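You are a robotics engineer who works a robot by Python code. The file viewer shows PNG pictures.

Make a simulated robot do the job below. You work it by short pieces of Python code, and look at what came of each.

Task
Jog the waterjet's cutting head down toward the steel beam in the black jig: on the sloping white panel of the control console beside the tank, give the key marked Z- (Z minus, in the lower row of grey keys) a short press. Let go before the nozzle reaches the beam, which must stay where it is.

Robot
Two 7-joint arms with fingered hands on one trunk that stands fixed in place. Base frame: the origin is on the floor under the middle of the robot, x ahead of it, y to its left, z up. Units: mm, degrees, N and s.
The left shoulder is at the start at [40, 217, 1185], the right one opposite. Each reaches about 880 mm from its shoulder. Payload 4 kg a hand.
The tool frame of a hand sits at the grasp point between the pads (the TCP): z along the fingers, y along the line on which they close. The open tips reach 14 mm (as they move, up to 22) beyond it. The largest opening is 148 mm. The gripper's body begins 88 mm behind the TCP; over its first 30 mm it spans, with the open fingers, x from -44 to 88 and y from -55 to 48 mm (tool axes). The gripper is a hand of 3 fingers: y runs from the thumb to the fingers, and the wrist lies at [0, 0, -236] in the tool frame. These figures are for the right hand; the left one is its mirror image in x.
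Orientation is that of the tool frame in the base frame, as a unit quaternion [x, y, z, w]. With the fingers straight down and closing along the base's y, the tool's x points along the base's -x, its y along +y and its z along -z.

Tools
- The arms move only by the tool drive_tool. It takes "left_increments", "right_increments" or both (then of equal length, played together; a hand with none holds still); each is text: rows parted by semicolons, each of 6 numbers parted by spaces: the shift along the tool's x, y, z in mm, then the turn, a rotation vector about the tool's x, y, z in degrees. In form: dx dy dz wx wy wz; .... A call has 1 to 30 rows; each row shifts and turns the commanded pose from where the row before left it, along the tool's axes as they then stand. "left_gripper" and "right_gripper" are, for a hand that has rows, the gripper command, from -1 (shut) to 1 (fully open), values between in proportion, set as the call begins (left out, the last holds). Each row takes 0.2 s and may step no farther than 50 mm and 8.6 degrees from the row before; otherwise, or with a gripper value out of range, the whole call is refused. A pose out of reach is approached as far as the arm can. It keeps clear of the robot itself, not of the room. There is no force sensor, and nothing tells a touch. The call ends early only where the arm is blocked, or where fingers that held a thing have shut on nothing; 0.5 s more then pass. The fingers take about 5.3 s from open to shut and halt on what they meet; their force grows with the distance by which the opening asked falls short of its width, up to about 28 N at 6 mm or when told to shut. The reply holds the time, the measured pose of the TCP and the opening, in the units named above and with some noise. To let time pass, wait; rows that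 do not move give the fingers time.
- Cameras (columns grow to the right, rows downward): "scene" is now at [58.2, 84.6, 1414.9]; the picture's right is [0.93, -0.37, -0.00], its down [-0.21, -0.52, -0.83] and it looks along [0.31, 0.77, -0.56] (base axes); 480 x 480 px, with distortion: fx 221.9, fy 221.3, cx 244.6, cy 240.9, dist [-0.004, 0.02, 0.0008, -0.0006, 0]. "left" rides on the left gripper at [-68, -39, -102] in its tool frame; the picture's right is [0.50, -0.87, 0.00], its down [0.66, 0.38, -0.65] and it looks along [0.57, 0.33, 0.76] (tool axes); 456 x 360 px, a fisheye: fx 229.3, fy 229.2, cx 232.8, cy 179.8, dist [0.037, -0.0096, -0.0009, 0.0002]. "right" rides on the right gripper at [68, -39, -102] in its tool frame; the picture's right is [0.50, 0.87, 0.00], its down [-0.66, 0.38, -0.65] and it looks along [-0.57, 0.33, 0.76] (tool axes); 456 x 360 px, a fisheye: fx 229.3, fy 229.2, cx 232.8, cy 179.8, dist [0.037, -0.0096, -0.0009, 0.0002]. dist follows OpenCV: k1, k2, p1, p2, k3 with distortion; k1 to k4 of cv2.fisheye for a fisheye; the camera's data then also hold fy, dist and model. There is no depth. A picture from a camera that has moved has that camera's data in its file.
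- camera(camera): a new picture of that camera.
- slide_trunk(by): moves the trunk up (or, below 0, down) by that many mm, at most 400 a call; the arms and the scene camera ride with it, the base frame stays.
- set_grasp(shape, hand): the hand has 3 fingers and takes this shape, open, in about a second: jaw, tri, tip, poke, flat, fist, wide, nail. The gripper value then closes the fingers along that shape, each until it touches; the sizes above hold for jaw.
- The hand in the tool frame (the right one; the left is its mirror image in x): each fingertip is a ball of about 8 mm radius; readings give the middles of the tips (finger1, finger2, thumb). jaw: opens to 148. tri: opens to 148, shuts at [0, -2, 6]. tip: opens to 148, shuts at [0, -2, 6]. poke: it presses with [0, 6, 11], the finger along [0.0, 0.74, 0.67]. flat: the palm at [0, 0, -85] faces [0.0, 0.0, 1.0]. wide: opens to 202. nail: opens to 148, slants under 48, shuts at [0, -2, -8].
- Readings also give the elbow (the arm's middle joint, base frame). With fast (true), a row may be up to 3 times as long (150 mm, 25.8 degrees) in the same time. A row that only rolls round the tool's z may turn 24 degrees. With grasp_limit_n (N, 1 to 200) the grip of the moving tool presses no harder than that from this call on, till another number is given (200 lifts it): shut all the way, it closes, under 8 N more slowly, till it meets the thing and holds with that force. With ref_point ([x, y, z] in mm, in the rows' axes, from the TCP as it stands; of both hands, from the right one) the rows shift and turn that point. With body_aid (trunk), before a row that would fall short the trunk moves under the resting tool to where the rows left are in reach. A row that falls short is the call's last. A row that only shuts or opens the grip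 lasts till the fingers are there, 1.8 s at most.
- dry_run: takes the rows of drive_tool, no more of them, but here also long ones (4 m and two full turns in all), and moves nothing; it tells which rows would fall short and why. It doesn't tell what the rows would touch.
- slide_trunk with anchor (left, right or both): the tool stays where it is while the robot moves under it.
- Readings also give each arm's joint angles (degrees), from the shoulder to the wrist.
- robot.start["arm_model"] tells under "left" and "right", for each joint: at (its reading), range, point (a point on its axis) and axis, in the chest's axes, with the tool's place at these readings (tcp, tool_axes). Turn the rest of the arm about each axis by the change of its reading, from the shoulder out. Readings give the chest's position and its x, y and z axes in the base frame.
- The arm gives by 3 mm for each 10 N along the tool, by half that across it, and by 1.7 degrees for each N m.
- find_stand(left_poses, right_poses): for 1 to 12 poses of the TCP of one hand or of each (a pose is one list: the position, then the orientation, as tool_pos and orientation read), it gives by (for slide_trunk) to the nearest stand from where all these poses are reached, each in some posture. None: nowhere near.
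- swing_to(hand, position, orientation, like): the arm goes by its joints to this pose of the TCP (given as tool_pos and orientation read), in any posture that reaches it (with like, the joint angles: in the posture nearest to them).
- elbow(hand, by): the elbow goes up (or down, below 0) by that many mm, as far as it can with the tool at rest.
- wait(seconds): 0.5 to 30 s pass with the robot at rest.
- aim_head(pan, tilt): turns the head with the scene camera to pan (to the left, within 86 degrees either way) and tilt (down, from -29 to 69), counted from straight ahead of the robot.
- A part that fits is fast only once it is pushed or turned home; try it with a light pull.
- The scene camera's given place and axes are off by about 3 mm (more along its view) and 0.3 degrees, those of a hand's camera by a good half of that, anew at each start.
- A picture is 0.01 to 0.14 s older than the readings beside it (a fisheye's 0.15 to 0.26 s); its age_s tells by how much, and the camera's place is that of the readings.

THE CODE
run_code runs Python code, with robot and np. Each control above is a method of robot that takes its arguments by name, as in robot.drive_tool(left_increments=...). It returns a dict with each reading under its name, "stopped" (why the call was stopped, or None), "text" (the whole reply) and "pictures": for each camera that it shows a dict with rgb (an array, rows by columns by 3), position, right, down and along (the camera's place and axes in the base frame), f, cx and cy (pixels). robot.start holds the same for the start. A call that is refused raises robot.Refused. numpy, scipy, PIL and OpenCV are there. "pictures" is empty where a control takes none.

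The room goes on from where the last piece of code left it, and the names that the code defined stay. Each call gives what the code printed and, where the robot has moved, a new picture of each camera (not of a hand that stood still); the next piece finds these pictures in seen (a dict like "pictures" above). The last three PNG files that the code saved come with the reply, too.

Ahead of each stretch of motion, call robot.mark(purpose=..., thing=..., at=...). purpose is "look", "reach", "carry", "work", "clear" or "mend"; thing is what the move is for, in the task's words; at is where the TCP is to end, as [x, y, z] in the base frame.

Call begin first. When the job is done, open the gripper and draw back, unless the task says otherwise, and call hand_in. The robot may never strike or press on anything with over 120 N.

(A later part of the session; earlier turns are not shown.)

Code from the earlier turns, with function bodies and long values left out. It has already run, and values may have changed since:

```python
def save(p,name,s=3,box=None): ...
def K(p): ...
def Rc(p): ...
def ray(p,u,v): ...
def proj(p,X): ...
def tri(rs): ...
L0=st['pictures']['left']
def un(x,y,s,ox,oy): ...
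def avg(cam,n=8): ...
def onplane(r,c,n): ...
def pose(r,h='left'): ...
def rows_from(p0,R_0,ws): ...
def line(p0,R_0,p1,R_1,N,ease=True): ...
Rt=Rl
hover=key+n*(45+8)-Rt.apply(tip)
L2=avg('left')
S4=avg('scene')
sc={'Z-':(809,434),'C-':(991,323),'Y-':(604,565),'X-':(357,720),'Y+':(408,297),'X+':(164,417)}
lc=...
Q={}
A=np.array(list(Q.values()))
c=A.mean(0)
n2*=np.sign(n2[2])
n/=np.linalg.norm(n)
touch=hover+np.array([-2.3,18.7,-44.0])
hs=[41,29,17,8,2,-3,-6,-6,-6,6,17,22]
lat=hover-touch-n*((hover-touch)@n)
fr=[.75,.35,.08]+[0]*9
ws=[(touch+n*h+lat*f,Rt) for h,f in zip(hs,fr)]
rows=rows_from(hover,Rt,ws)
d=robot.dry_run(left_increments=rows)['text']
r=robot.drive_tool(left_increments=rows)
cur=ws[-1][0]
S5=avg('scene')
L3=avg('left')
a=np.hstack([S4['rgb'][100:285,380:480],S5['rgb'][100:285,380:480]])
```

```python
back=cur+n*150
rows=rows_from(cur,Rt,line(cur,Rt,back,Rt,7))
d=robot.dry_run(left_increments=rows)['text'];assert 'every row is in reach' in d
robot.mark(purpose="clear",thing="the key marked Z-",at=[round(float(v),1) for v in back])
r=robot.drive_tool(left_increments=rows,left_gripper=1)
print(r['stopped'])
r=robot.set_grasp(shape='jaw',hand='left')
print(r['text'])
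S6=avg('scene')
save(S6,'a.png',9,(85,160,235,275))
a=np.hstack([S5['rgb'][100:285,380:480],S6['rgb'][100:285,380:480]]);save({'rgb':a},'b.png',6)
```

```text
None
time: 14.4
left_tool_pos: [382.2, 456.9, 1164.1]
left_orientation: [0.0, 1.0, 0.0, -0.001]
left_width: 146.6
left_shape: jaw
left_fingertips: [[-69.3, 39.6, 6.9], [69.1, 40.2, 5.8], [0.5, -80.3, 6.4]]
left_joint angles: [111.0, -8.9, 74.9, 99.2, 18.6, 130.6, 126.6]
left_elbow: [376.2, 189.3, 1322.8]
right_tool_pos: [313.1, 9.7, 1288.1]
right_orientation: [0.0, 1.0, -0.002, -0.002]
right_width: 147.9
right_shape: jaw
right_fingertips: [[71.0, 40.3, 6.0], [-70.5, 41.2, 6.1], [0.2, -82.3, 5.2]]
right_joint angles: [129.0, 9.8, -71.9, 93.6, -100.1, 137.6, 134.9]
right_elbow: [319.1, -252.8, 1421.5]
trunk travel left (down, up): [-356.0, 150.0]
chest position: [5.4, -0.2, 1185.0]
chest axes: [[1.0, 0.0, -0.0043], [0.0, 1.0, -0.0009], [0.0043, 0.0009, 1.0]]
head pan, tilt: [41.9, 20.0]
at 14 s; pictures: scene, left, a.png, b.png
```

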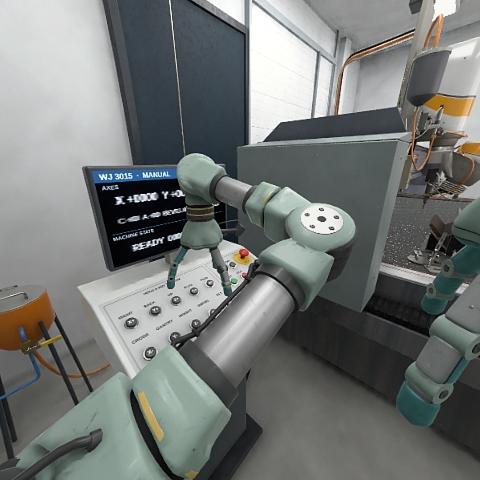

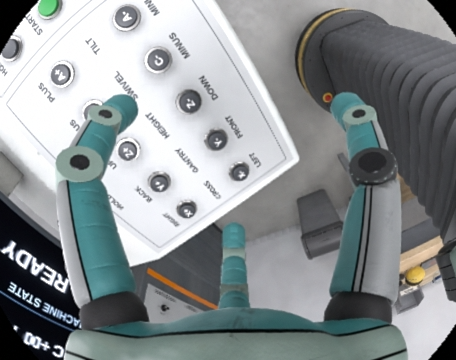

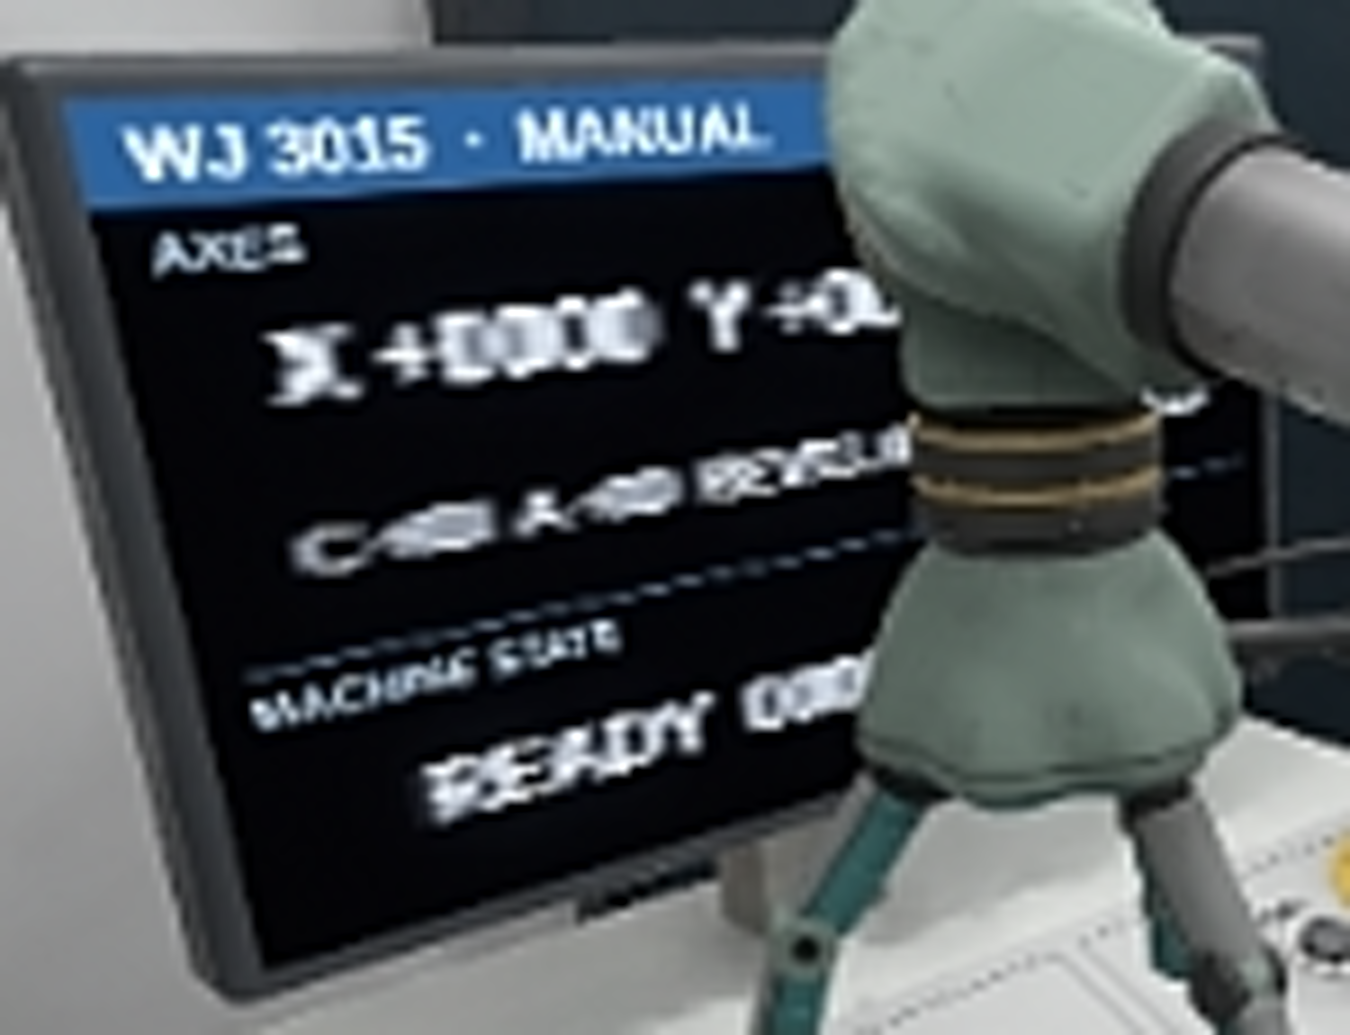

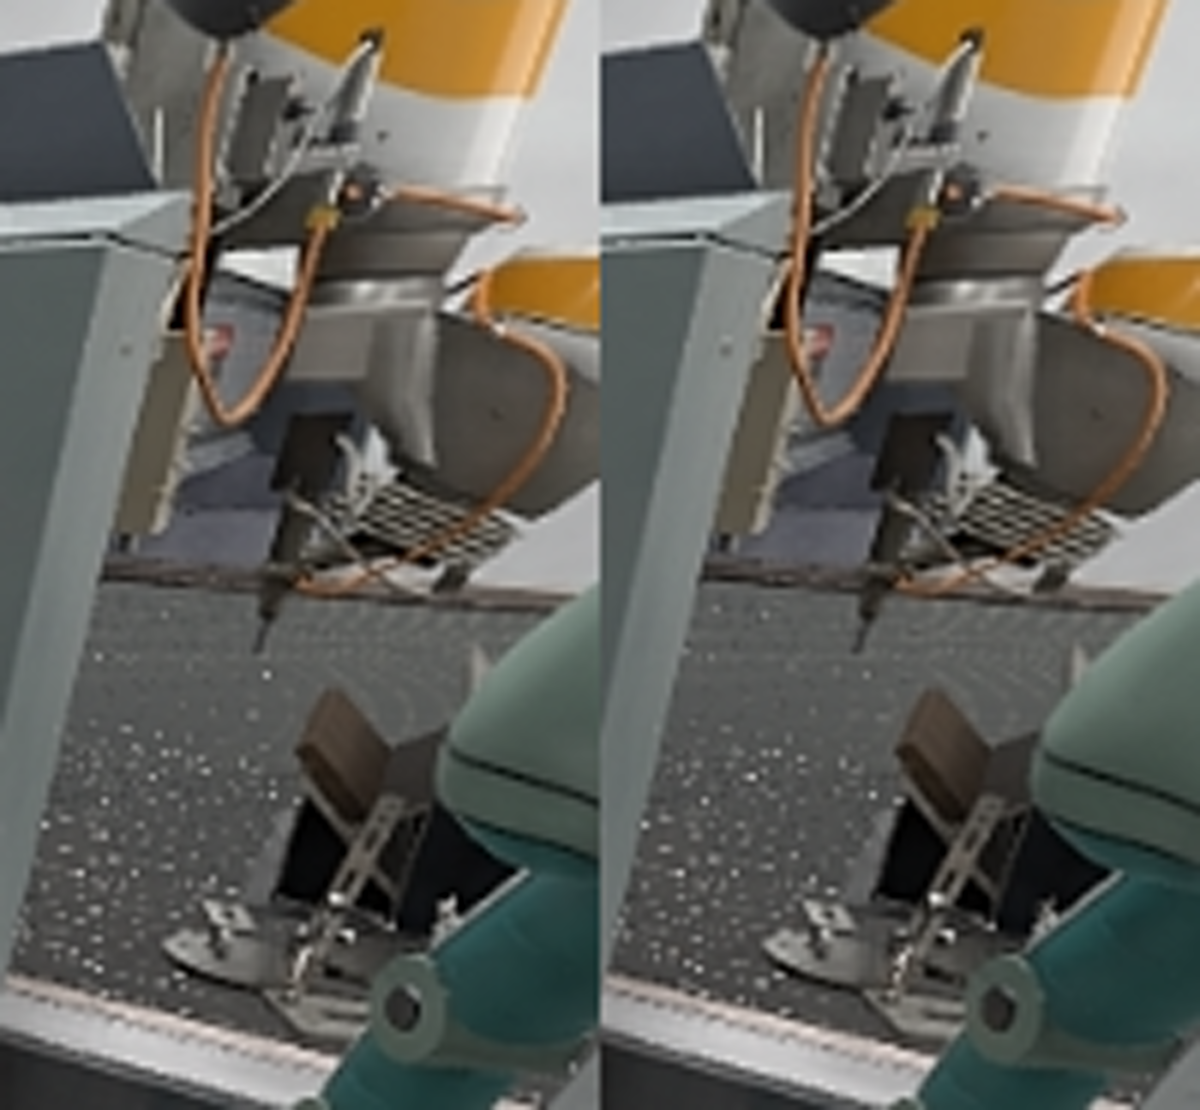

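Request:
hand_in()

```text
Handed in.
```

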